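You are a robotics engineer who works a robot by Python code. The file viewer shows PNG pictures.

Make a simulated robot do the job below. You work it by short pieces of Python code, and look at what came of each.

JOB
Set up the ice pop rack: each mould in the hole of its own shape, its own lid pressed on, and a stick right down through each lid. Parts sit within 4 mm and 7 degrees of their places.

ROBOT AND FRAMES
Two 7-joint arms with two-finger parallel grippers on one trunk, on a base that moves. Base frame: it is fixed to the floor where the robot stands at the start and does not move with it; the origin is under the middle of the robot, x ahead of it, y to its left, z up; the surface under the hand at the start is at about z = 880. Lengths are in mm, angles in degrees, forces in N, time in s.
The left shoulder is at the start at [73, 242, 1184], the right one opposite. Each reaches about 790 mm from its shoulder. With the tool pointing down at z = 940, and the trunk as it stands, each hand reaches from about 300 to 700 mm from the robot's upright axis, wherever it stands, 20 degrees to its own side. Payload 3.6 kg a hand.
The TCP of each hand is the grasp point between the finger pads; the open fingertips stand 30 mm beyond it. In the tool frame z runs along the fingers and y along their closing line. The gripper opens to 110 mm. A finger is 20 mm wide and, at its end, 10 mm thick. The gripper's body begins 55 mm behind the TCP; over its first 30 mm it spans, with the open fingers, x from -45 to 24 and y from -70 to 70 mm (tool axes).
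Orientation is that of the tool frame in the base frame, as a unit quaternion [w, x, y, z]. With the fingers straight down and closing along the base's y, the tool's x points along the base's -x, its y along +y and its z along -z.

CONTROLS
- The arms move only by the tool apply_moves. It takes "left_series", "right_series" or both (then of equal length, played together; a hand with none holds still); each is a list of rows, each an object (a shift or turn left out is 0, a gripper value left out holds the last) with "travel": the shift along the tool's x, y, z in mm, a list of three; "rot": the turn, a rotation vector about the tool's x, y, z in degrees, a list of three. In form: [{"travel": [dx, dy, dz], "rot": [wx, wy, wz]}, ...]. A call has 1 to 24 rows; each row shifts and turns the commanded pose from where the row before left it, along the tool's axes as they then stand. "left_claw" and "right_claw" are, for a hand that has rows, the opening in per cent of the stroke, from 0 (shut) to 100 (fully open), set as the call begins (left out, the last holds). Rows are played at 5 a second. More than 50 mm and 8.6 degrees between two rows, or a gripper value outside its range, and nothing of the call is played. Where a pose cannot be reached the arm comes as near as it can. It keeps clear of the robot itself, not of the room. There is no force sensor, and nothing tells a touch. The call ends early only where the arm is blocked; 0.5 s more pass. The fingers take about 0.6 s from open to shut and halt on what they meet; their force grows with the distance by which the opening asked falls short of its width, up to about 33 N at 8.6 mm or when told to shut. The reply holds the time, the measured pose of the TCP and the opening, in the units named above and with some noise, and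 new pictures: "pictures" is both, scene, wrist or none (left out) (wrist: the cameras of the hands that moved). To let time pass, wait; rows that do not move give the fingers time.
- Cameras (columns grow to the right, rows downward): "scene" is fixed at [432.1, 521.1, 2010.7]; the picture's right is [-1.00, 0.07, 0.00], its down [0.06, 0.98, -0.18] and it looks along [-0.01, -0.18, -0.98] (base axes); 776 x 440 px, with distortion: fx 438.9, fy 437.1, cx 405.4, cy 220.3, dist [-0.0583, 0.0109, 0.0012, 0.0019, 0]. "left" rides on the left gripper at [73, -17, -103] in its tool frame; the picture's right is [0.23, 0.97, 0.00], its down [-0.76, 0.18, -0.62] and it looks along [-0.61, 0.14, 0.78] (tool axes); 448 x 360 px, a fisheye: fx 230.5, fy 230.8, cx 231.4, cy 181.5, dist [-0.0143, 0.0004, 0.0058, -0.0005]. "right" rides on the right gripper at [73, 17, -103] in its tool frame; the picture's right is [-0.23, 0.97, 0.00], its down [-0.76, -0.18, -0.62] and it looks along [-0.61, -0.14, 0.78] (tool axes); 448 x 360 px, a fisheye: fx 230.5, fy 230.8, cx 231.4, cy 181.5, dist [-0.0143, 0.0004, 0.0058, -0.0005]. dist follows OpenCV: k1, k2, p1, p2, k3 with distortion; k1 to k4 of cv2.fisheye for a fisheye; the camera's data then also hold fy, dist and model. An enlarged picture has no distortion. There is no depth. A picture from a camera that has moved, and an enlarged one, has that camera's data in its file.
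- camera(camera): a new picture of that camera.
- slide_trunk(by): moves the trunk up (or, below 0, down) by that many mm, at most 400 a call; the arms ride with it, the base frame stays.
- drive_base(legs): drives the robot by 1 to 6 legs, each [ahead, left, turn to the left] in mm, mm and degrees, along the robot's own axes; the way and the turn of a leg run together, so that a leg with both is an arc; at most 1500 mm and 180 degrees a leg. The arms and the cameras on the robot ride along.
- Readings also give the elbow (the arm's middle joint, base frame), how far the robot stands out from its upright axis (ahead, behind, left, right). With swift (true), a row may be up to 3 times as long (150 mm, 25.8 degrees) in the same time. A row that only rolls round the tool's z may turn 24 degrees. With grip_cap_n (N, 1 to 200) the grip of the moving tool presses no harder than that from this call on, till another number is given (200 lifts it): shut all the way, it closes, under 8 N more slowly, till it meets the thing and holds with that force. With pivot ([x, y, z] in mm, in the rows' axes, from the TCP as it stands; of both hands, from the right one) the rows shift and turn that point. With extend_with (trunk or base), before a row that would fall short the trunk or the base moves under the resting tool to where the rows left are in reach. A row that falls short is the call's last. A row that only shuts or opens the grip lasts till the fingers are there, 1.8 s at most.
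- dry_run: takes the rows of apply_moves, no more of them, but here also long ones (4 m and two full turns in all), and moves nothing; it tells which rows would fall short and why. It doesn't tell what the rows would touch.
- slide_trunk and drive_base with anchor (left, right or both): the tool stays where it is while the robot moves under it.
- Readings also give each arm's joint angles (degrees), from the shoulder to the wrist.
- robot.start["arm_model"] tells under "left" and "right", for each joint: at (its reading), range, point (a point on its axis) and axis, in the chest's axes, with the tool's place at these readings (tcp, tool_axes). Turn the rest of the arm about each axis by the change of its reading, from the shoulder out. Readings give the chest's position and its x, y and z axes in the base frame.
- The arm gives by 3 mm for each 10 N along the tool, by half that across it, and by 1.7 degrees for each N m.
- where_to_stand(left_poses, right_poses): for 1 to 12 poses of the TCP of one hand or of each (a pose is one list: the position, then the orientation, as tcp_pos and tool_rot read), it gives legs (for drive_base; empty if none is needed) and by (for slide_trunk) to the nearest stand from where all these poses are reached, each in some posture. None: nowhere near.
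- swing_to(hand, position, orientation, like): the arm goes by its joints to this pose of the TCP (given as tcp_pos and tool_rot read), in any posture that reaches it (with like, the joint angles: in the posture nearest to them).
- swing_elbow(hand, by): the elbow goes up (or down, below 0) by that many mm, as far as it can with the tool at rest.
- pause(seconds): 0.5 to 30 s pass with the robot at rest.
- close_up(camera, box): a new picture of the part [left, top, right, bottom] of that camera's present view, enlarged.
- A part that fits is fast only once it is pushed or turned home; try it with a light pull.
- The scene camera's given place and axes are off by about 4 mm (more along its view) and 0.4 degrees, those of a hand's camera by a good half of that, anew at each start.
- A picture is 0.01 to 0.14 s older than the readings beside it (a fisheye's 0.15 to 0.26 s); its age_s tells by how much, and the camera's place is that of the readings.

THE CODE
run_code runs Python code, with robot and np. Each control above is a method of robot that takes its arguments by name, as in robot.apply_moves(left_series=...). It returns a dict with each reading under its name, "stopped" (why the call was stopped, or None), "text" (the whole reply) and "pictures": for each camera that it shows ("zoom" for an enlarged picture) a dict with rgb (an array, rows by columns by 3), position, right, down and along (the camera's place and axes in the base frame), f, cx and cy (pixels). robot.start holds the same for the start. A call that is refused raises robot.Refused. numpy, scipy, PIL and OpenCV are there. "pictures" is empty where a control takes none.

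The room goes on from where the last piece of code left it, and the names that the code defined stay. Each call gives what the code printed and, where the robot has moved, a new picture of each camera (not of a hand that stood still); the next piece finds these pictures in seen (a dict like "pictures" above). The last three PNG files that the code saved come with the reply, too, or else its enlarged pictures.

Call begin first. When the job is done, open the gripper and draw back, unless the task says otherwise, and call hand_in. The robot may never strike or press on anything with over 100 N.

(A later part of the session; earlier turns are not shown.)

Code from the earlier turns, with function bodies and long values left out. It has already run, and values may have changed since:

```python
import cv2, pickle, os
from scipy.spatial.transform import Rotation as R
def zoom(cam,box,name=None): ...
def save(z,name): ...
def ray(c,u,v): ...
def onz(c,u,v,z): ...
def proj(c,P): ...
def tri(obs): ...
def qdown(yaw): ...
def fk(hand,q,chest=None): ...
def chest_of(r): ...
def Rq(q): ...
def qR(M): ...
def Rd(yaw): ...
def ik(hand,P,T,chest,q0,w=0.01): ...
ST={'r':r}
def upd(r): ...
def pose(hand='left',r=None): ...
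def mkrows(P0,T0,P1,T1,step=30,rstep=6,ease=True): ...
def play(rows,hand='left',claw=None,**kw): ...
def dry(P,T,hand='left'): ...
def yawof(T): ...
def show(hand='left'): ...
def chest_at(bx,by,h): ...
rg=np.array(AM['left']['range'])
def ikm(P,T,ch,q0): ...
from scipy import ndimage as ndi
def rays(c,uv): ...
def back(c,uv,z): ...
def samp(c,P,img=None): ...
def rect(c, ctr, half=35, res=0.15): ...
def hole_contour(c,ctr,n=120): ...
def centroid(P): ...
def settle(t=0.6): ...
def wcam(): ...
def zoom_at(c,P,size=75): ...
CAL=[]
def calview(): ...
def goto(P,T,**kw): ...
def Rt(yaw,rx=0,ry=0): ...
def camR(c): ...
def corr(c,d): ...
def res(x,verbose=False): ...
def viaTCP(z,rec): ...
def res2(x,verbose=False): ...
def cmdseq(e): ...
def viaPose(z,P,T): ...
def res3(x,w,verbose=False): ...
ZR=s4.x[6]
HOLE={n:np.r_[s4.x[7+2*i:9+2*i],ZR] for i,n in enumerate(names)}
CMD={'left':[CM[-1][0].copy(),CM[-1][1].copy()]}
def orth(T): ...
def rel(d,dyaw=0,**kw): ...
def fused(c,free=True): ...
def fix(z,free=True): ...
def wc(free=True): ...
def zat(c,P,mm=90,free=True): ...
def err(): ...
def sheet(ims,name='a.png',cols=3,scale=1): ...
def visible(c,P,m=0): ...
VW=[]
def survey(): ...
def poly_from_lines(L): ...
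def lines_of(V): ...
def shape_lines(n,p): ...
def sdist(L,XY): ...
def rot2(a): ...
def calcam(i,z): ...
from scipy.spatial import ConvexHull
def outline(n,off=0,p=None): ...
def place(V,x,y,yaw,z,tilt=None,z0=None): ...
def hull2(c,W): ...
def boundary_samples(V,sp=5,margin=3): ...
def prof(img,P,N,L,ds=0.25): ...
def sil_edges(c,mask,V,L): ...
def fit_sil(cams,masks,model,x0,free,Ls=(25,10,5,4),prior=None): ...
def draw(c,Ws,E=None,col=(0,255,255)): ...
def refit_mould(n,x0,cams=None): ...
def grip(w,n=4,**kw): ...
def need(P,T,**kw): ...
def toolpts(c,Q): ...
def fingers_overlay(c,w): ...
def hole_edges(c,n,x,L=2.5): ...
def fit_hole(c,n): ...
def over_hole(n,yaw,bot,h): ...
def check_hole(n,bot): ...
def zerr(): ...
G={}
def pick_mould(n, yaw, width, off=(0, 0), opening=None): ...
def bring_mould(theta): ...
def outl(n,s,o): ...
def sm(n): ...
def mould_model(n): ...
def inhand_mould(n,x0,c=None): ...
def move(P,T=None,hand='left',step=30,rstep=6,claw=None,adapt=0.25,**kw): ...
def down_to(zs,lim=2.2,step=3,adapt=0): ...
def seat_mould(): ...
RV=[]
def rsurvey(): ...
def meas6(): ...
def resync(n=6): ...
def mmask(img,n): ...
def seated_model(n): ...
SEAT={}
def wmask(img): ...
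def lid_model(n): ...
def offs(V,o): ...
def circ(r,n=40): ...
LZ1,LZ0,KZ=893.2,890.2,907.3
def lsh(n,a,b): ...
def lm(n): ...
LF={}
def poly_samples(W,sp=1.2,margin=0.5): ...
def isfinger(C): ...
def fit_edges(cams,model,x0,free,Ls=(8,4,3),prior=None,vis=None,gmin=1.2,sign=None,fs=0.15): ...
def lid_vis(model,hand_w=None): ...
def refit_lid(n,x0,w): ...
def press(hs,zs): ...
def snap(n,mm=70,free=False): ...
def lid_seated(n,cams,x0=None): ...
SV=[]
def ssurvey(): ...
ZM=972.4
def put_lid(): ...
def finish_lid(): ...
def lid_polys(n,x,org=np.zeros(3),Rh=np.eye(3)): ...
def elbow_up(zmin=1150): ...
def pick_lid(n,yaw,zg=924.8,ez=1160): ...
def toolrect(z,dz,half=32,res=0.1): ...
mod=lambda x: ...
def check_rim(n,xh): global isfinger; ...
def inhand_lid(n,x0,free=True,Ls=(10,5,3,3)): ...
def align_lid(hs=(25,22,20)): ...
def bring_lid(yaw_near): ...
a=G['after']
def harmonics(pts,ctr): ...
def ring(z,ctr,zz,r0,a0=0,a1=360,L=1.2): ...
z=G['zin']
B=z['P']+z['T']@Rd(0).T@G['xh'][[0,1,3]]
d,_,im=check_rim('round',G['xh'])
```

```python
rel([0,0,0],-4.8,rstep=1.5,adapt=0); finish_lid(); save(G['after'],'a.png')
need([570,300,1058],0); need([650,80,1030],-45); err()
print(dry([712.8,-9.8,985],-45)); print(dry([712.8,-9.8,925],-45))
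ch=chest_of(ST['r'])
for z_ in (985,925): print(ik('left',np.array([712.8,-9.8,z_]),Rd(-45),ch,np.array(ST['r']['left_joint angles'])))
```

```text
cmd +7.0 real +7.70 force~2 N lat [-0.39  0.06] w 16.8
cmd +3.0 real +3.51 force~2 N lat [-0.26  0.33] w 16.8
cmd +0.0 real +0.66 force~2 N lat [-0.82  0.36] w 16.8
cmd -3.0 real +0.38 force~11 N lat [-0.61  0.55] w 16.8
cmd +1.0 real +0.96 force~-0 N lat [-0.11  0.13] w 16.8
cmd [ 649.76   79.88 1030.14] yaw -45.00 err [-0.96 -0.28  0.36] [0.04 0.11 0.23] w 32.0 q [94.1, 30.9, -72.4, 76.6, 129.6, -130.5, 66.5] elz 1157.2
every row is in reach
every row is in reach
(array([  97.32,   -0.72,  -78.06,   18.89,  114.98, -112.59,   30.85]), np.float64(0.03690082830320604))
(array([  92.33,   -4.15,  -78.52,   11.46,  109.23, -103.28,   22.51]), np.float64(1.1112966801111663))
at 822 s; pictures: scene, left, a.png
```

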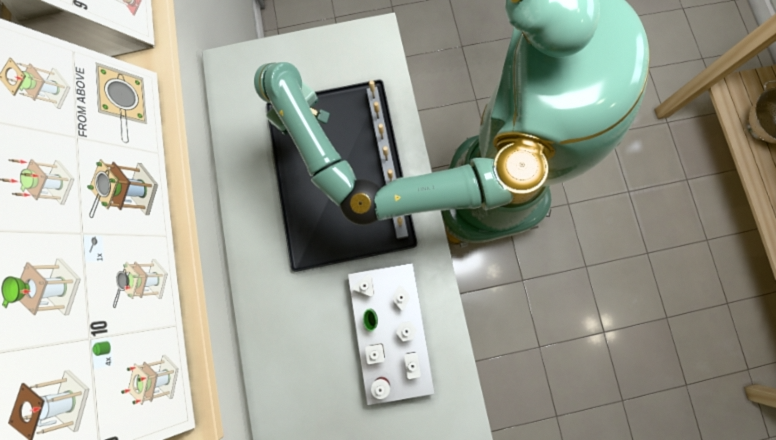

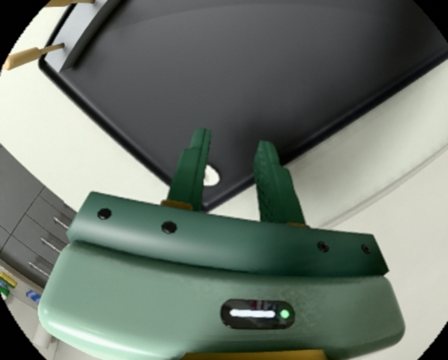

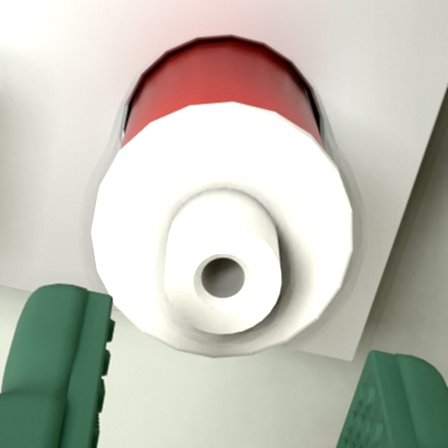

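```python
rel([0,0,30])
def after_drive(r):
    upd(r); print(r['stopped'],r['robot x, y, heading']); settle(1); P,T=pose(); CMD['left']=[P,T]
    move(P,yawof(T),adapt=0); resync(); move(CMD['left'][0],yawof(CMD['left'][1]),adapt=0); resync()
after_drive(robot.drive_base(legs=[[0,0,-8]])); err()
```

```text
None [35.4, 82.9, -27.9]
resync [-0.88  0.33 -0.34  0.12  0.18 -0.17] sd [0.22 0.52 0.4  0.15 0.03 0.14]
resync [ 0.39  0.53 -0.65  0.06 -0.15  0.02] sd [0.65 0.72 0.73 0.05 0.06 0.09]
cmd [ 642.31   -5.44 1060.02] yaw -52.87 err [1.29 0.04 1.08] [-0.01 -0.    0.15] w 32.0 q [99.1, 31.0, -74.6, 75.8, 134.6, -132.6, 67.9] elz 1179.8
at 842 s; pictures: scene, right, left
```

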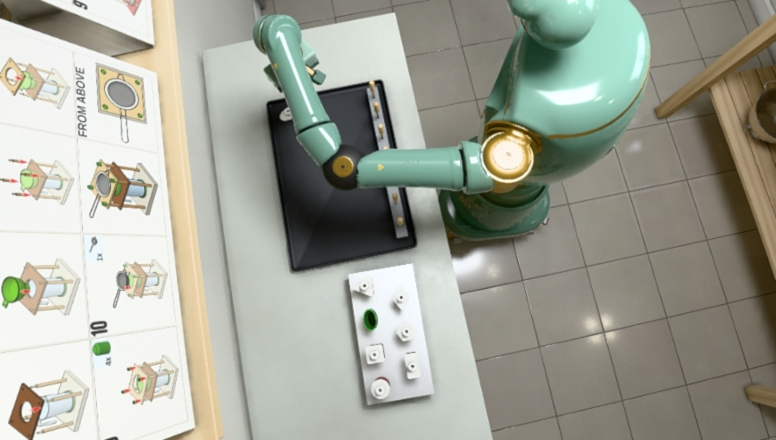

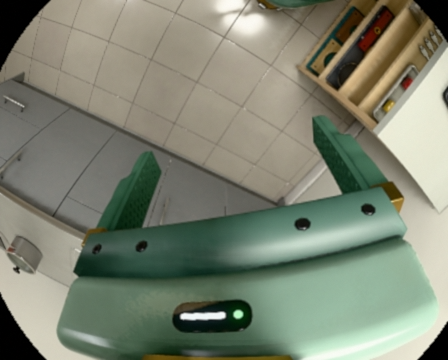

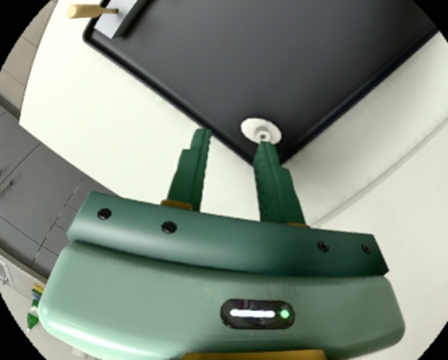

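```python
def pick_lid(n,yaw,zg=924.8,ez=1160,zt=1055):
    x=LF[n][:3].copy()
    need(np.r_[x[:2],zt],yaw,claw=34/1.1); elbow_up(ez+20); need(np.r_[x[:2],985],yaw,step=15); elbow_up(ez); need(np.r_[x[:2],946],yaw,step=8)
    x1,im=refit_lid(n,x,34); err()
    if np.linalg.norm(x1[:2]-x[:2])>3 or abs(x1[2]-x[2])>3: save(im,'a.png'); raise RuntimeError('refit differs')
    x=0.3*x+0.7*x1
    need(np.r_[x[:2],zg],yaw,step=5); e=zerr(); print('defl',e)
    if e[2]>2.5: raise RuntimeError('contact on the way down')
    grip(21); grip(0,5); err(); dz=LZ1-wc()['P'][2]
    rel([0,0,6],step=3); rel([0,0,25],step=10)
    xh,im2=inhand_lid(n,[0,0,x[2]-yaw,dz]); G.update(n=n,xh=xh,ims=[im,im2])
    rel([0,0,zt-CMD['left'][0][2]],step=15)
pick_lid('oval',-55,ez=1150,zt=1010); need([640,100,1058],-30); need([600,380,1058],0); bring_lid(12); align_lid(); sheet(G['ims'],cols=4)
```

```text
elbow 1151.1 -> [524.8, 207.4, 1165.9] [96.2, 22.9, -75.8, 50.7, 121.5, -121.7, 41.6]
refit lid oval [711.32 -10.46 -62.6 ] d [-1.52 -0.62 -0.02] res 0.10 141
cmd [712.9   -9.91 945.86] yaw -55.00 err [ 0.2  -1.19 -0.36] [-0.05  0.15  0.08] w 34.2 q [90.4, 23.0, -77.7, 50.5, 114.8, -111.9, 35.9] elz 1134.7
defl [-0.24 -0.33 -0.22]
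cmd [711.69 -10.39 924.73] yaw -55.00 err [ 0.01 -0.51  1.77] [-0.05  0.15  0.08] w 16.5 q [88.4, 22.5, -77.7, 49.9, 112.5, -109.3, 34.5] elz 1121.2
inhand lid oval [ -0.27   0.49  -8.5  -32.31   0.     0.     0.32] res 0.11 115
cmd [ 515.68  556.27 1036.7 ] yaw 13.74 err [ 0.42 -0.17  0.3 ] [-0.24  0.09  0.27] w 16.5 q [106.6, 119.8, -82.2, 101.8, 137.8, -131.9, 71.6] elz 1154.9
rim oval [515.52 556.72   5.37] vs SEAT [0.55 0.02 0.13] n 81 res 0.06 need [-0.33  0.13] dyaw 0.03 ideal [515.35 556.39]
rim oval [514.91 557.27   5.21] vs SEAT [-0.07  0.57 -0.03] n 71 res 0.05 need [-0.27 -0.08] dyaw -0.16 ideal [515.08 556.32]
rim oval [515.69 556.72   5.3 ] vs SEAT [0.71 0.02 0.07] n 61 res 0.06 need [0.75 0.11] dyaw -0.05 ideal [515.96 556.47]
rim oval [515.09 557.05   5.26] vs SEAT [0.11 0.35 0.02] n 63 res 0.04 need [0.03 0.17] dyaw -0.07 ideal [515.49 556.56]
ideal [515.47 556.44] sd [0.32 0.09] yaw 13.616356419249843
at 870 s; pictures: scene, left, a.png
```

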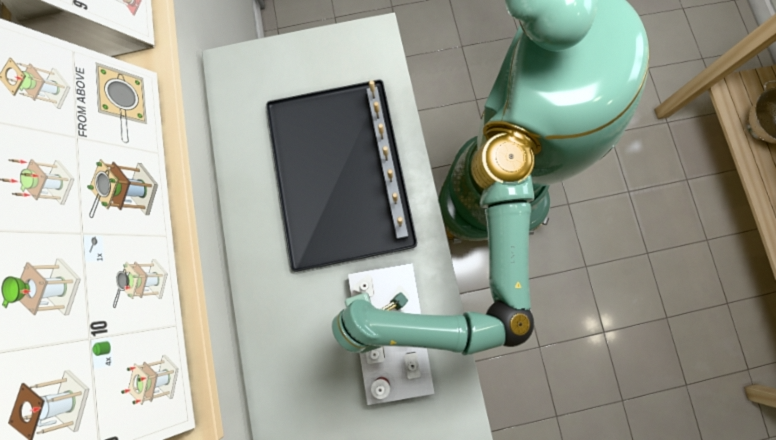

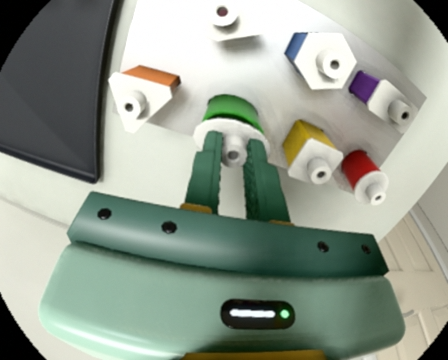

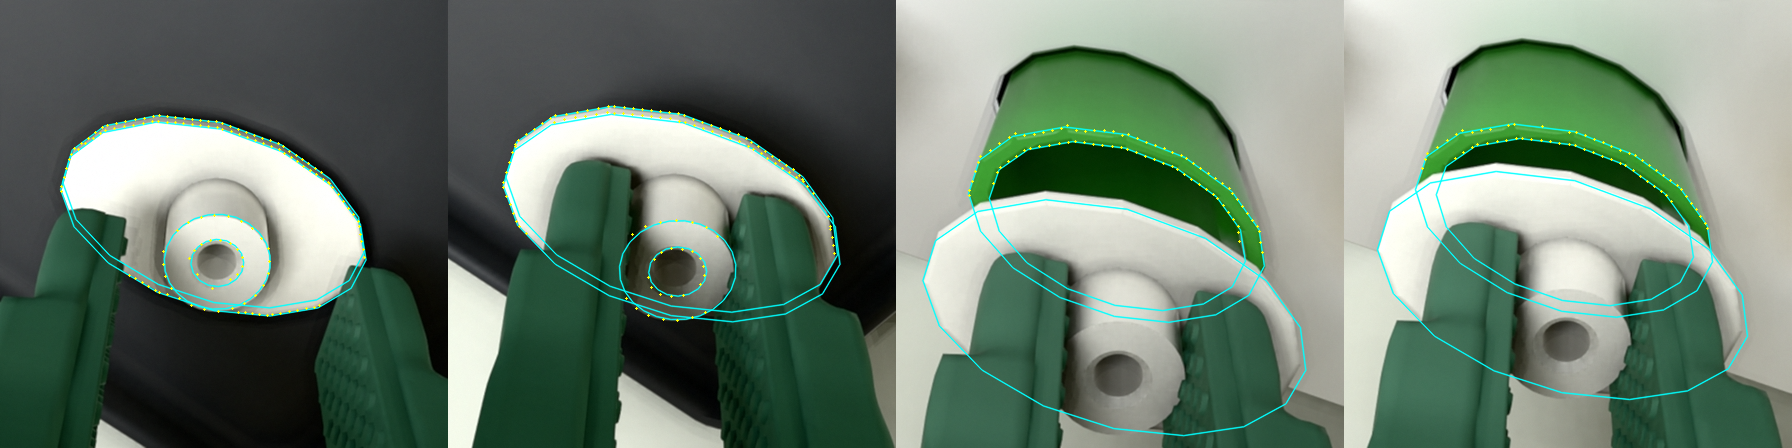

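```python
G['xy']=np.array([515.6,556.7]); G['zs']-=0.4; put_lid(); sheet(G['ims'][-1:],scale=1.5)
```

```text
z 1013.3141927369605 defl [-0.11 -1.14  1.21]
z 1011.3141927369605 defl [ 0.01 -0.28  0.51]
z 1009.8141927369605 defl [0.99 0.15 0.09]
cmd +0.0 real +1.02 force~3 N lat [-0.08 -0.19] w 16.5
cmd -2.0 real +1.01 force~10 N lat [-0.15 -0.32] w 16.4
cmd -4.0 real +1.00 force~17 N lat [-0.29 -0.36] w 16.4
cmd -6.0 real +1.51 force~25 N lat [-0.52 -0.43] w 16.4
cmd -8.0 real +1.49 force~32 N lat [-0.57 -0.48] w 16.5
cmd -3.0 real +1.51 force~15 N lat [-0.4  -0.37] w 16.4
cmd +1.0 real +2.06 force~4 N lat [-0.55 -0.81] w 16.4
cmd +6.0 real +5.34 force~-2 N lat [ 0.14 -0.58] w 16.4
cmd +13.0 real +12.91 force~-0 N lat [ 0.66 -1.1 ] w 16.4
at 883 s; pictures: scene, left, a.png
```

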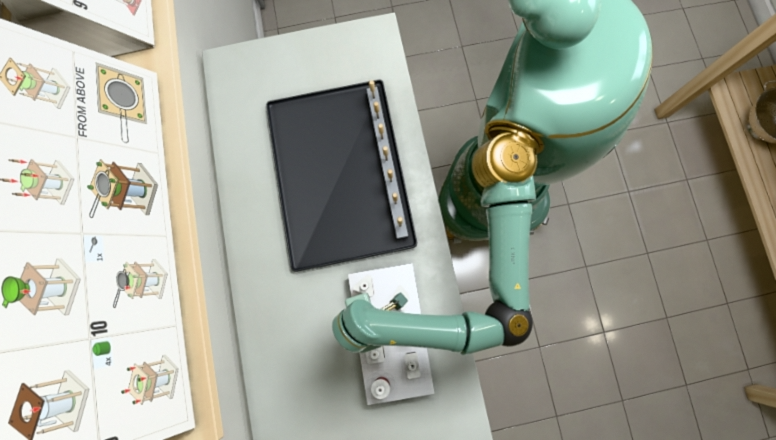

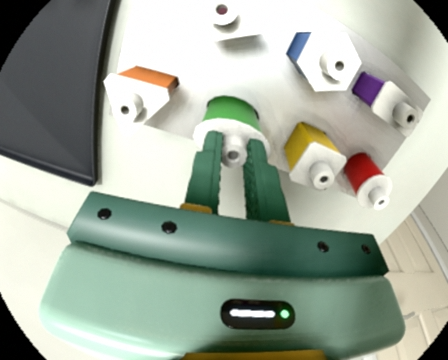

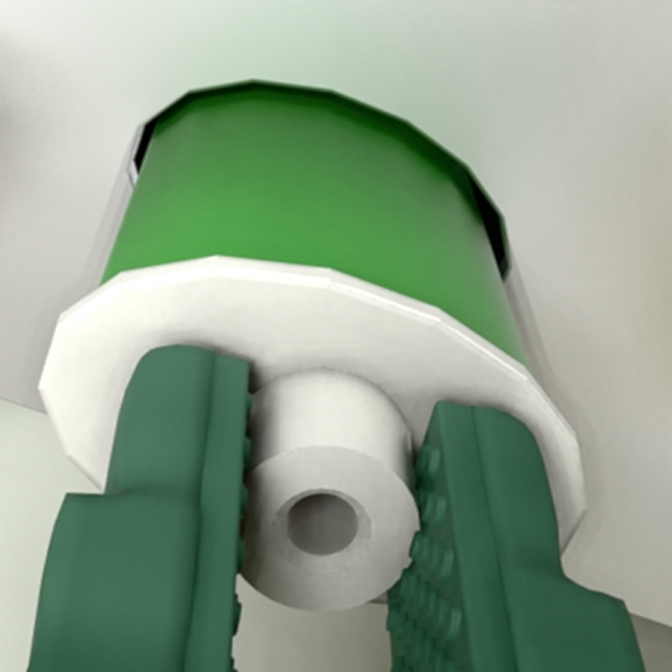

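```python
finish_lid(); rel([0,0,20])
cp,cR=chest_of(ST['r']); bx,by,bh=ST['r']['robot x, y, heading']; Rz=R.from_euler('z',-bh,degrees=True).as_matrix()
cpl=Rz@(cp-np.array([bx,by,0])); cRl=Rz@cR; print(cpl,cRl[:,2])
def chest_at(bx,by,h,up=0):
    Rz=R.from_euler('z',h,degrees=True).as_matrix()
    return Rz@(cpl+np.array([-.36*up,0,up]))+np.array([bx,by,0]),Rz@R.from_euler('y',-.054*up,degrees=True).as_matrix()@cRl
tg=dict(s0=(477,-30,987),s0u=(477,-30,1040),s3=(453,150,987),s6=(429,328,987),s6u=(429,328,1110),dia=(438,510,1110),dial=(438,510,1020),rect=(424,666,1110),round=(500,712,1110),roundl=(500,712,1020))
for b in [(30,85,-8,0),(30,85,-8,60),(10,110,-10,50),(30,110,-5,50),(30,85,-14,60)]:
    ch=chest_at(*b); print(b)
    for n,P in tg.items():
        q,e=ikm(np.array(P,float),Rd(0),ch,np.array([100,np.interp(P[1],[-30,330,600],[15,80,110]),-80,100,135,-120,80.]))
        print('  ',n,np.round(q),'err %.1f'%e,'marg %.0f'%np.min(np.minimum(q-rg[:,0],rg[:,1]-q)),np.round(fk('left',q,ch)[2][3]))
```

```text
cmd +7.0 real +8.15 force~4 N lat [-0.43 -0.14] w 16.4
cmd +3.0 real +4.04 force~3 N lat [0.49 0.09] w 16.4
cmd +0.0 real +1.43 force~5 N lat [0.24 0.05] w 16.4
cmd -3.0 real +1.38 force~15 N lat [ 0.14 -0.14] w 16.4
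cmd +1.0 real +1.85 force~3 N lat [0.44 0.17] w 16.4
[  54.      1.44 1179.  ] [0.15 0.   0.99]
(30, 85, -8, 0)
   s0 [ 101.    3.  -92.   84.  126. -107.  123.] err 0.0 marg 26 [ 444.  257. 1186.]
   s0u [ 108.    2.  -92.   83.  135. -109.  123.] err 0.0 marg 25 [ 440.  257. 1227.]
   s3 [ 100.   36.  -91.  119.  125. -109.  125.] err 0.0 marg 25 [ 425.  438. 1180.]
   s6 [  95.   73.  -85.  133.  126. -111.  105.] err 0.0 marg 11 [ 296.  585. 1170.]
   s6u [ 131.   69. -100.  128.  154. -123.  110.] err 0.0 marg 10 [ 294.  578. 1244.]
   dia [  96.   92.  -63.  113.  158. -146.   90.] err 0.0 marg 6 [ 196.  623. 1188.]
   dial [  99.   96.  -83.  118.  133. -118.   69.] err 0.0 marg 26 [ 175.  626. 1180.]
   rect [  97.   99.  -66.   89.  150. -148.   58.] err 0.0 marg 14 [ 160.  628. 1189.]
   round [ 109.   81.  -74.   58.  137. -147.   42.] err 0.0 marg 17 [ 251.  606. 1197.]
   roundl [  97.   86.  -81.   64.  127. -119.   26.] err 0.0 marg 37 [ 229.  615. 1179.]
(30, 85, -8, 60)
   s0 [  89.    1.  -93.   77.  117. -103.  117.] err 0.0 marg 24 [ 419.  253. 1201.]
   s0u [  96.    1.  -92.   78.  125. -106.  119.] err 0.0 marg 24 [ 422.  254. 1240.]
   s3 [  87.   35.  -91.  112.  115. -106.  119.] err 0.0 marg 32 [ 403.  435. 1194.]
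   s6 [  83.   69.  -88.  127.  112. -102.   98.] err 0.0 marg 17 [ 287.  578. 1208.]
   s6u [ 104.   69.  -87.  127.  140. -120.  107.] err 0.0 marg 17 [ 289.  578. 1259.]
   dia [  99.   91.  -81.  113.  139. -126.   74.] err 0.0 marg 25 [ 179.  625. 1243.]
   dial [  91.   92.  -91.  114.  120. -103.   62.] err 0.0 marg 30 [ 174.  626. 1235.]
   rect [ 101.   98.  -83.   89.  135. -128.   44.] err 0.0 marg 29 [ 143.  630. 1239.]
   round [  98.   80.  -79.   58.  128. -127.   29.] err 0.0 marg 36 [ 236.  607. 1246.]
   roundl [  87.   82.  -85.   59.  123. -104.   18.] err 0.0 marg 41 [ 230.  610. 1228.]
(10, 110, -10, 50)
   s0 [  91.   -1.  -92.   70.  119. -104.  114.] err 0.0 marg 22 [ 405.  250. 1198.]
   s0u [  98.   -1.  -92.   71.  127. -108.  116.] err 0.0 marg 22 [ 407.  251. 1235.]
   s3 [  89.   33.  -91.  109.  117. -106.  120.] err 0.0 marg 35 [ 403.  435. 1192.]
   s6 [  85.   67.  -88.  126.  115. -104.  102.] err 0.0 marg 18 [ 299.  586. 1200.]
   s6u [ 107.   66.  -88.  125.  142. -121.  110.] err 0.0 marg 19 [ 301.  584. 1257.]
   dia [ 100.   90.  -80.  113.  142. -129.   80.] err 0.0 marg 22 [ 189.  642. 1234.]
   dial [  92.   91.  -89.  115.  122. -105.   67.] err 0.0 marg 29 [ 182.  644. 1226.]
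   rect [ 101.   98.  -81.   91.  137. -131.   51.] err 0.0 marg 27 [ 144.  651. 1230.]
   round [  99.   82.  -78.   61.  130. -130.   35.] err 0.0 marg 34 [ 231.  627. 1237.]
   roundl [  89.   84.  -85.   63.  124. -106.   23.] err 0.0 marg 40 [ 222.  631. 1221.]
(30, 110, -5, 50)
   s0 [  91.   -8.  -93.   68.  119. -104.  113.] err 0.0 marg 15 [ 402.  249. 1198.]
   s0u [  98.   -8.  -92.   69.  127. -108.  116.] err 0.0 marg 15 [ 404.  250. 1235.]
   s3 [  89.   27.  -91.  108.  117. -106.  120.] err 0.0 marg 36 [ 405.  435. 1191.]
   s6 [  85.   61.  -88.  126.  115. -106.  104.] err 0.0 marg 18 [ 304.  588. 1194.]
   s6u [ 107.   60.  -88.  125.  141. -119.  110.] err 0.0 marg 19 [ 305.  587. 1263.]
   dia [ 101.   84.  -81.  114.  142. -128.   81.] err 0.0 marg 22 [ 192.  648. 1236.]
   dial [  90.   86.  -87.  116.  122. -106.   68.] err 0.0 marg 28 [ 185.  650. 1223.]
   rect [ 100.   93.  -81.   93.  138. -130.   52.] err 0.0 marg 26 [ 143.  658. 1232.]
   round [  99.   77.  -78.   63.  131. -130.   37.] err 0.0 marg 33 [ 228.  636. 1237.]
   roundl [  88.   79.  -83.   65.  123. -107.   25.] err 0.0 marg 41 [ 220.  639. 1218.]
(30, 85, -14, 60)
   s0 [  90.   10.  -93.   85.  117. -103.  122.] err 0.0 marg 33 [ 446.  257. 1202.]
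   s0u [  97.   10.  -93.   86.  125. -106.  123.] err 0.0 marg 33 [ 448.  258. 1243.]
   s3 [  86.   43.  -90.  119.  114. -106.  123.] err 0.0 marg 25 [ 422.  437. 1196.]
   s6 [ 84.  79. -90. 132. 111. -99.  98.] err 0.0 marg 12 [ 293.  580. 1219.]
   s6u [ 103.   79.  -84.  132.  142. -122.  110.] err 0.0 marg 12 [ 295.  580. 1251.]
   dia [  98.  102.  -80.  116.  140. -127.   74.] err 0.0 marg 24 [ 177.  619. 1240.]
   dial [  96.  103.  -96.  117.  120. -103.   60.] err 0.0 marg 27 [ 171.  620. 1234.]
   rect [ 104.  108.  -84.   91.  136. -131.   45.] err 0.0 marg 28 [ 147.  621. 1230.]
   round [ 100.   91.  -81.   62.  129. -128.   29.] err 0.0 marg 35 [ 237.  606. 1244.]
   roundl [  91.   92.  -92.   63.  125. -102.   16.] err 0.0 marg 39 [ 231.  608. 1235.]
at 895 s; pictures: scene, left, 1845_zoom.png
```

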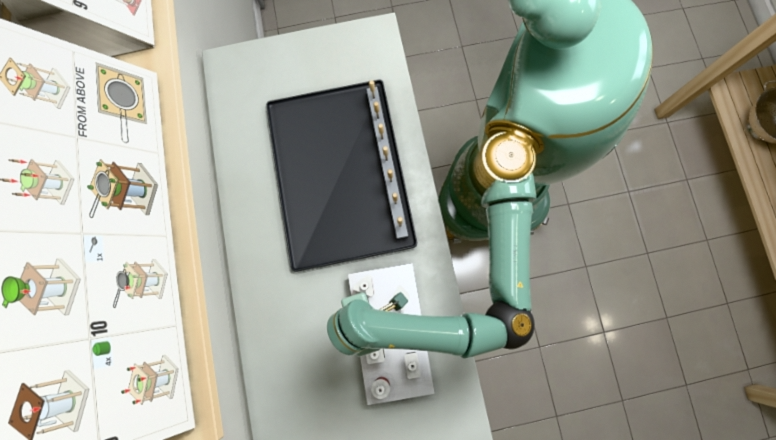

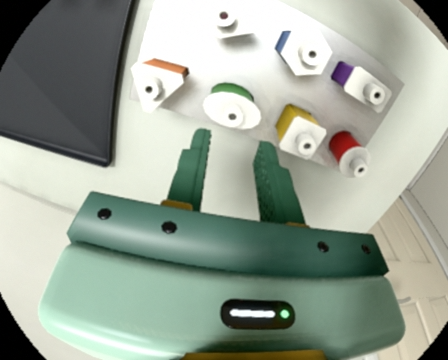

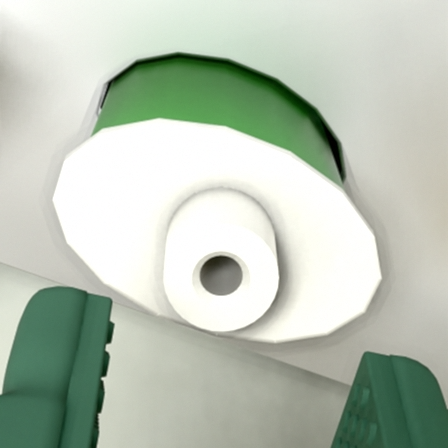

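```python
r=upd(robot.slide_trunk(by=55)); print(r['stopped'],r['left_tcp_pos'],r['chest position'])
r=robot.drive_base(legs=[[-14,6,0],[0,0,19]]); upd(r); settle(1); P,T=pose(); CMD['left']=[P,T]; print(r['stopped'],r['robot x, y, heading'],P)
need([500,560,1080],5); resync(); need([500,560,1080],5); resync(); err()
```

```text
None [516.4, 557.1, 1128.2] [70.3, 64.5, 1234.6]
None [24.6, 97.7, -8.9] [ 326.7  700.1 1128.3]
resync [-0.17  0.31  1.12  0.08 -0.11  0.11] sd [0.65 0.38 0.17 0.04 0.08 0.11]
resync [-0.11  0.03 -0.16  0.03  0.04 -0.04] sd [0.33 0.45 0.7  0.03 0.02 0.19]
cmd [ 499.89  560.03 1079.84] yaw 4.96 err [-0.59  0.47 -1.24] [-0.03 -0.04  0.08] w 31.5 q [-9.1, 105.9, 7.6, 95.6, 134.0, -96.6, 50.8] elz 1310.1
at 917 s; pictures: scene, right, left
```

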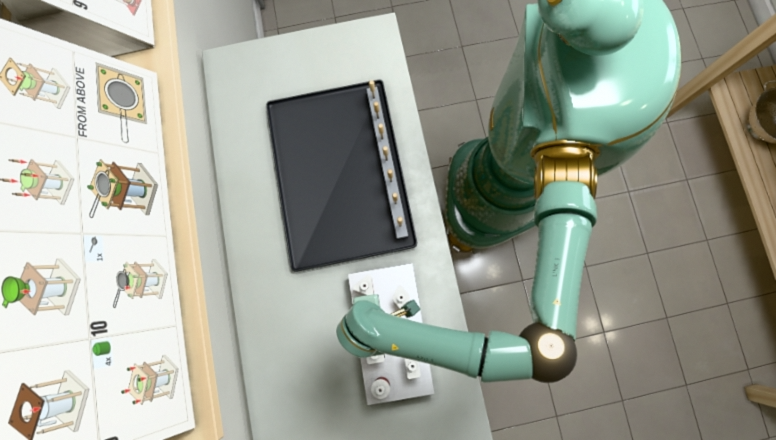

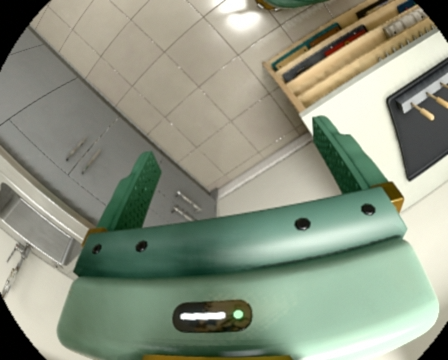

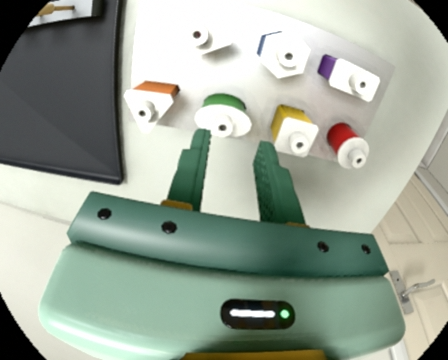

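```python
grip(110); RL=[]
def lsurvey():
    settle(); c=wc(); rec={'full':c}
    for n,h in HOLE.items():
        P=np.r_[h[:2],980]
        if visible(c,P): rec[n]=zat(c,P,72)
    RL.append(rec); print(list(rec),ST['r']['left_joint angles'])
for P,y in [([460,530,1070],5),([460,650,1070],5),([530,690,1060],5),([540,600,1060],5),([540,510,1060],5),([480,540,1060],-70),([480,660,1060],-70)]:
    need(P,y); lsurvey()
need([500,600,1070],0)
KN={};ims=[]
for n in HOLE:
    cams=[v[n] for v in RL if n in v]
    x,im=lid_seated(n,cams,np.array([*SEAT[n][:3],975.8,0,0])); KN[n]=x; ims.append(im[0])
sheet(ims,cols=4)
```

```text
['full', 'tri', 'dia', 'oval', 'hex', 'sq', 'rect', 'round'] [13.7, 102.3, -11.7, 109.0, 130.7, -98.9, 60.5]
['full', 'tri', 'dia', 'oval', 'hex', 'sq', 'rect', 'round'] [24.3, 104.2, -28.2, 88.9, 133.4, -97.1, 35.7]
['full', 'oval', 'sq', 'round'] [52.2, 69.4, -16.1, 60.5, 114.8, -140.3, 44.7]
['full', 'tri', 'oval', 'sq', 'rect', 'round'] [50.4, 71.3, -23.9, 79.0, 124.9, -138.6, 63.7]
['full', 'tri', 'oval', 'hex', 'sq', 'round'] [54.2, 68.5, -31.5, 92.1, 129.3, -139.4, 81.3]
['full', 'tri', 'dia', 'oval', 'hex', 'sq'] [19.7, 77.3, 0.7, 103.7, 131.4, -135.3, 3.3]
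['full', 'hex', 'sq', 'rect', 'round'] [13.0, 75.6, 13.9, 82.7, 124.6, -138.0, -19.6]
seated lid tri [521.27 477.7    4.43 976.69  -0.99   0.53] vs rim [-0.15 -1.09 -0.59] res 0.26
seated lid dia [439.01 509.73   3.72 975.54   1.78  -0.19] vs rim [ 1.01 -0.32 -1.1 ] res 0.17
seated lid oval [515.25 556.08   6.68 975.47  -1.09   2.46] vs rim [ 0.27 -0.62  1.44] res 0.24
seated lid hex [431.87 587.78   5.24 976.34   0.13   0.03] vs rim [ 0.22 -0.54 -0.44] res 0.25
seated lid sq [507.94 634.     4.74 976.48  -0.     0.53] vs rim [-0.18 -0.9  -0.64] res 0.24
seated lid rect [424.53 665.35   4.91 976.07   0.02  -0.22] vs rim [ 0.81 -0.6  -0.46] res 0.23
seated lid round [500.26 711.3    5.3  976.86  -1.6    1.6 ] vs rim [-0.45 -1.13  0.  ] res 0.30
at 938 s; pictures: scene, left, a.png
```

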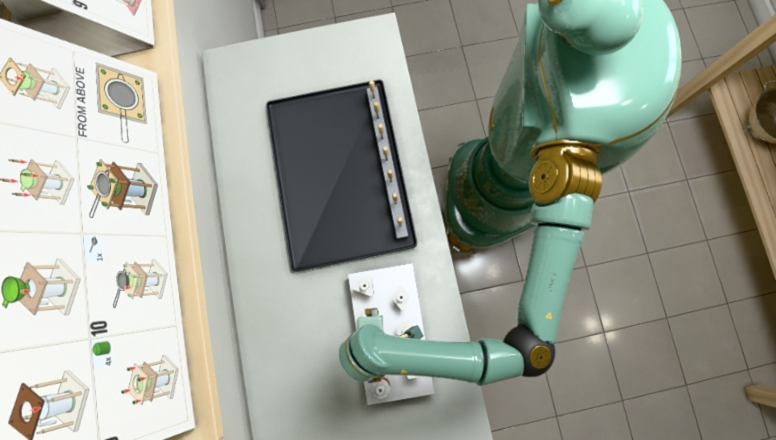

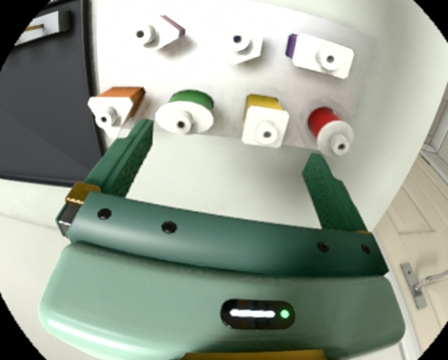

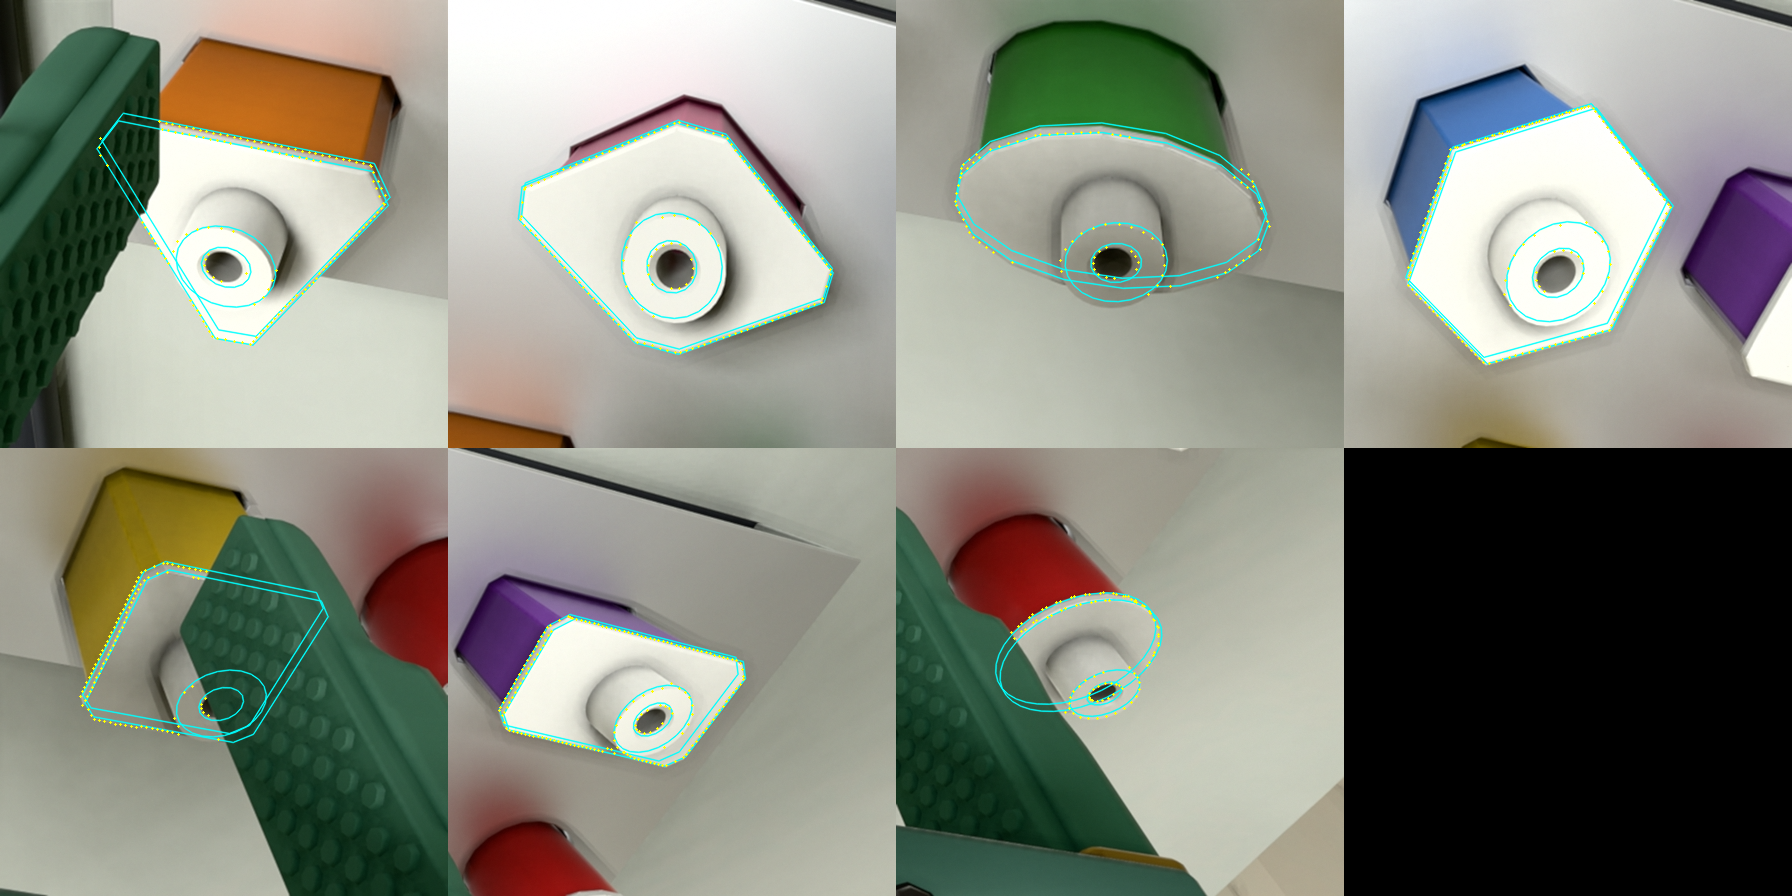

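```python
need([560,420,1120],0); err()
ch=chest_of(ST['r']); qb,e=ik('left',np.array([560,380,1120.]),Rd(0),ch,np.array([100,65,-85,100,138,-122,90.])); print(qb,e)
if ST['r']['left_joint angles'][0]<80:
    upd(robot.swing_elbow(hand='left',by=40)); err()
```

```text
cmd [ 559.97  419.86 1119.96] yaw -0.00 err [ 0.03 -0.96  0.44] [ 0.   -0.23  0.11] w 109.7 q [85.3, 62.4, -60.7, 93.0, 140.9, -141.7, 92.7] elz 1214.2
[ 102.48   60.83  -84.5    94.83  138.21 -125.48   87.55] 0.000397896801159843
at 940 s; pictures: scene, left
```

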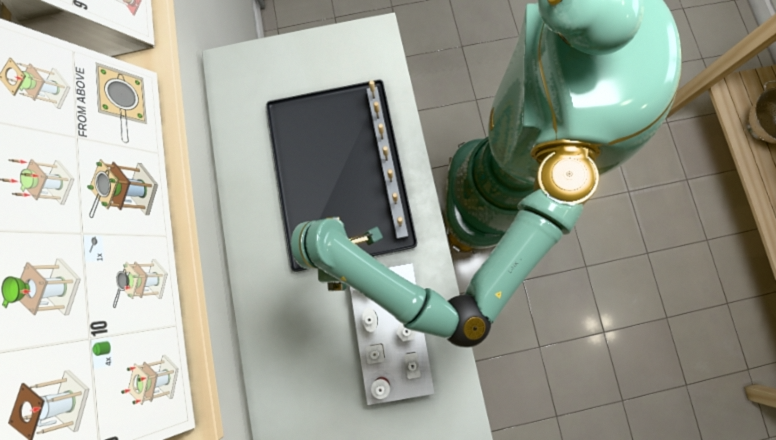

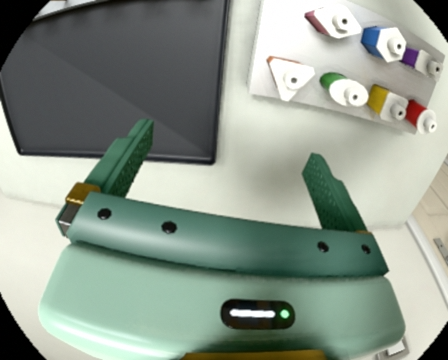

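```python
STK=[np.array([476.3,-29.3])+(np.array([429.0,328.4])-np.array([476.3,-29.3]))*i/6 for i in range(7)]
TV=[]
need([480,340,1070],0,claw=50/1.1)
for P,y in [([429,328,1040],0),([429,400,1035],-70),([440,365,1035],-30)]:
    need(P,y,step=15); settle(); c=wc(); TV.append(zat(c,np.r_[STK[6],965],75)); err()
sheet(TV,scale=1.4)
```

```text
cmd [ 428.89  328.   1040.24] yaw -0.00 err [-0.29 -0.3   1.36] [ 0.11 -0.11  0.11] w 50.1 q [73.8, 68.3, -64.8, 129.9, 128.4, -121.9, 110.5] elz 1191.1
cmd [ 429.03  400.11 1034.99] yaw -70.00 err [ 0.07  0.49 -0.19] [-0.13 -0.19  0.11] w 50.1 q [57.8, 80.5, -50.0, 128.0, 125.6, -116.7, 23.3] elz 1198.3
cmd [ 439.8   364.7  1035.14] yaw -30.00 err [-0.2  -0.6   0.56] [ 0.25  0.05 -0.02] w 50.1 q [65.9, 72.8, -57.0, 127.0, 127.2, -121.7, 71.9] elz 1186.7
at 950 s; pictures: scene, left, a.png
```

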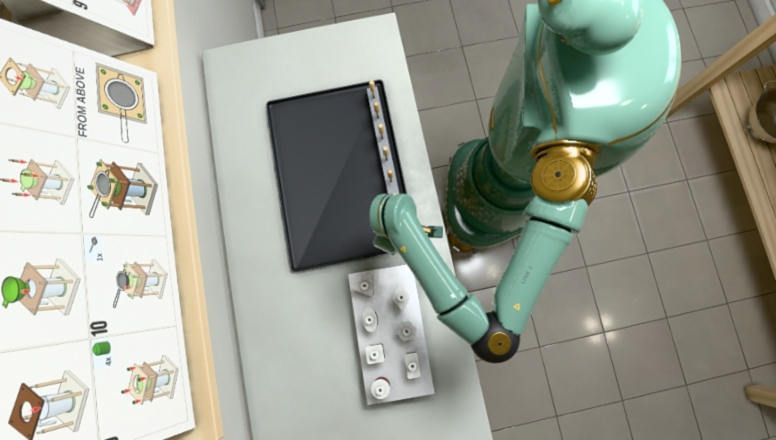

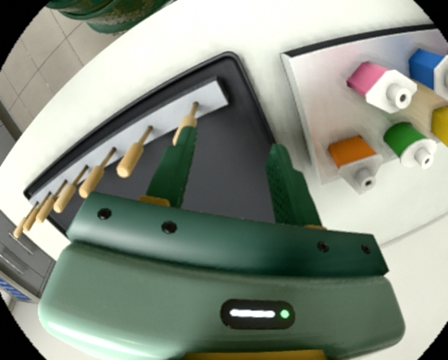

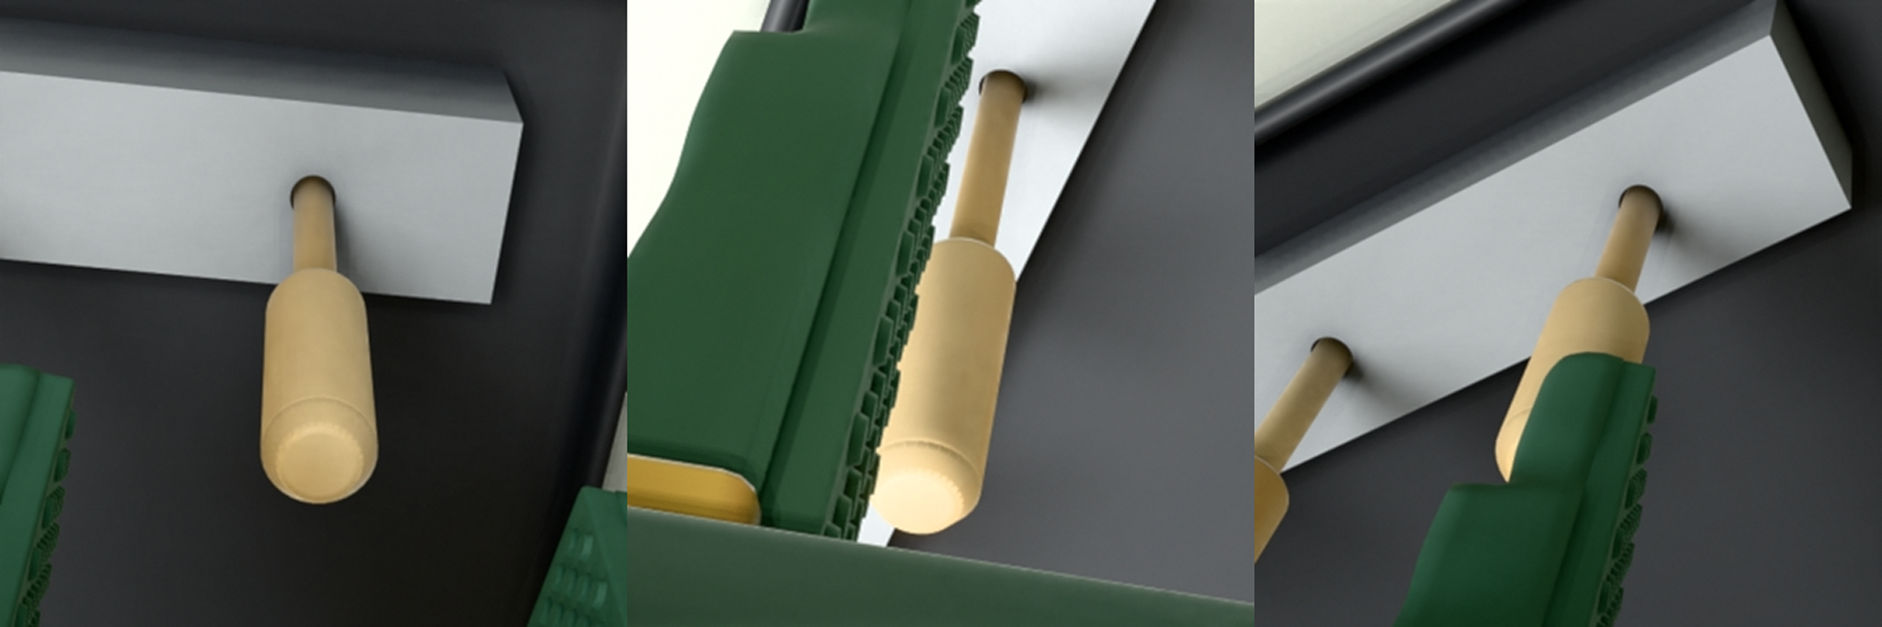

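```python
def smask(img):
    hsv=cv2.cvtColor(img.astype(np.float32)/255,cv2.COLOR_RGB2HSV)
    return ((np.abs(hsv[...,0]-40)<17)&(hsv[...,1]>0.2)&(hsv[...,2]>0.12)).astype(np.float32)
def rings(x,prof_):
    # x: xtop,ytop,ztop,slope x,slope y (mm per 100 mm downwards); prof_: list of (depth below top, radius)
    return np.vstack([place(circ(r_,32),x[0]+x[3]*d/100,x[1]+x[4]*d/100,0,x[2]-d) for d,r_ in prof_])
def hprof(r_,L,c_=3.0):
    a=np.radians([0,30,60,90]); up=[(c_*(1-np.cos(t)),r_-c_+c_*np.sin(t)) for t in a]
    return up+[(L-d,q) for d,q in up[::-1]]
cams=[TV[0],TV[1],SV[0][6],SV[1][6]]
hm=lambda x:rings(x,hprof(x[5],x[6],x[7]))
x,e,E=fit_sil(cams,[smask(c['rgb']) for c in cams],hm,[429,328.3,998,0,0,7,42,3],range(8),Ls=(20,10,5,4),prior=np.array([0,0,0,.2,.2,0,0,.1])); print(x,e); xs6=x
Hh,rs=tri([(TV[0],312.5/1.4,197/1.4),(TV[1],(1004-627)/1.4,90/1.4),(TV[2],(1641-1254.4)/1.4,207/1.4),(SV[1][6],574-448,705-448),(SV[0][6],184,256)]); print(Hh,rs)
print('hole dia',np.linalg.norm(onz(TV[0],289.5/1.4,197/1.4,Hh[2])-onz(TV[0],335.5/1.4,197/1.4,Hh[2])),'shaft',np.linalg.norm(onz(TV[0],294.5/1.4,250/1.4,932)-onz(TV[0],335/1.4,250/1.4,932)))
def hullpoly(c,W): 
    uv=proj(c,W); return W[ConvexHull(uv).vertices]
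sheet([draw(c,[hullpoly(c,hm(x))],e_) for c,e_ in zip(cams,E)],cols=4)
```

```text
[429.18 328.88 997.51   0.     0.21   6.55  40.6    2.24] 0.05650066827708341
[429.38 328.99 913.87] [0.36150234851047747, 0.25117043105421194, 0.4006014804038197, 0.44765496140519173, 0.3955460563415103]
hole dia 7.052582880414795 shaft 5.854632838303052
at 950 s; pictures: a.png
```

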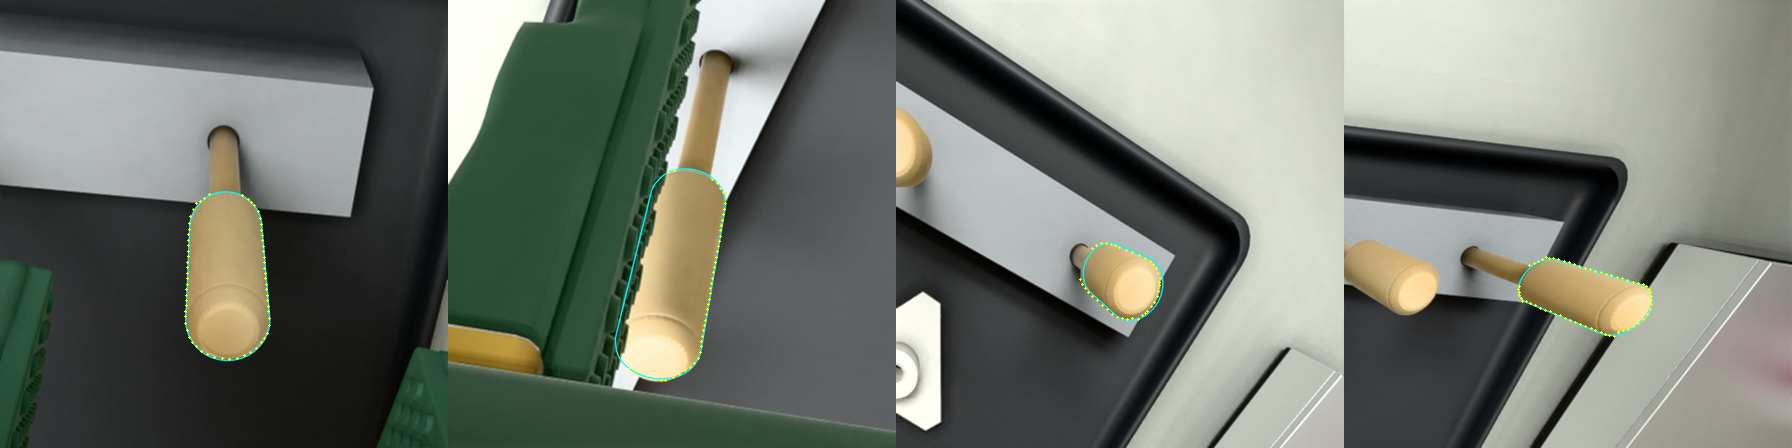

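```python
HR,HL,HC=6.55,40.6,2.24; SZ=997.5
def refit_stick(i,p0):
    settle(); c=wc(); z=zat(c,np.r_[p0,968],80)
    x,e,E=fit_sil([z],[smask(z['rgb'])],lambda x:rings(x,hprof(HR,HL,HC)),[p0[0],p0[1],SZ,0,0],[0,1],Ls=(20,10,5,4))
    print('stick',i,x[:2],'d',x[:2]-p0,'res %.2f'%e,len(E[0])); return x[:2],draw(z,[hullpoly(z,rings(x,hprof(HR,HL,HC)))],E[0])
def pick_stick(i,yaw=0):
    p=STK[i].copy()
    need(np.r_[p,1075],yaw,claw=30/1.1); need(np.r_[p,1036],yaw,step=10)
    p1,im=refit_stick(i,p)
    if np.linalg.norm(p1-p)>3.5: save(im,'a.png'); raise RuntimeError('refit differs')
    need(np.r_[p1,1012],yaw,step=6); p2,im=refit_stick(i,p1); p=(p1+p2)/2
    need(np.r_[p,992],yaw,step=5); e=zerr(); print('defl',e)
    if e[2]>2.5: raise RuntimeError('contact on the way down')
    grip(16); grip(0,5); err(); settle(0.5); c=wc(); z=zat(c,np.r_[p,950],90); G.update(i=i,ims=[im,z],zgrip=z,dz=SZ-c['P'][2])
    rel([0,0,15],step=3,adapt=0); e=zerr(); print('defl',e)
    if e[2]<-3: raise RuntimeError('stick resists')
    rel([0,0,20],step=4,adapt=0); rel([0,0,25],step=8)
STK[6]=xs6[:2].copy(); pick_stick(6)
rel([70,0,0],step=15); settle(); c=wc(); z=zat(c,toolpts(c,[0,0,55])[0],90); G['ims'].append(z); z2=zat(c,toolpts(c,[0,0,90])[0],50); G['ims'].append(z2); sheet(G['ims'],cols=4); print(G['dz'])
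```

```text
stick 6 [429.1  328.75] d [-0.08 -0.13] res 0.02 64
stick 6 [429.44 329.39] d [0.34 0.63] res 0.03 68
defl [-0.16 -0.48  0.37]
cmd [429.22 328.91 992.12] yaw -0.00 err [0.58 0.19 0.68] [ 0.11 -0.23 -0.23] w 11.9 q [63.0, 67.6, -62.8, 128.9, 116.6, -116.0, 105.3] elz 1166.8
defl [0.34 0.45 0.61]
5.230151314171394
at 969 s; pictures: scene, left, a.png
```

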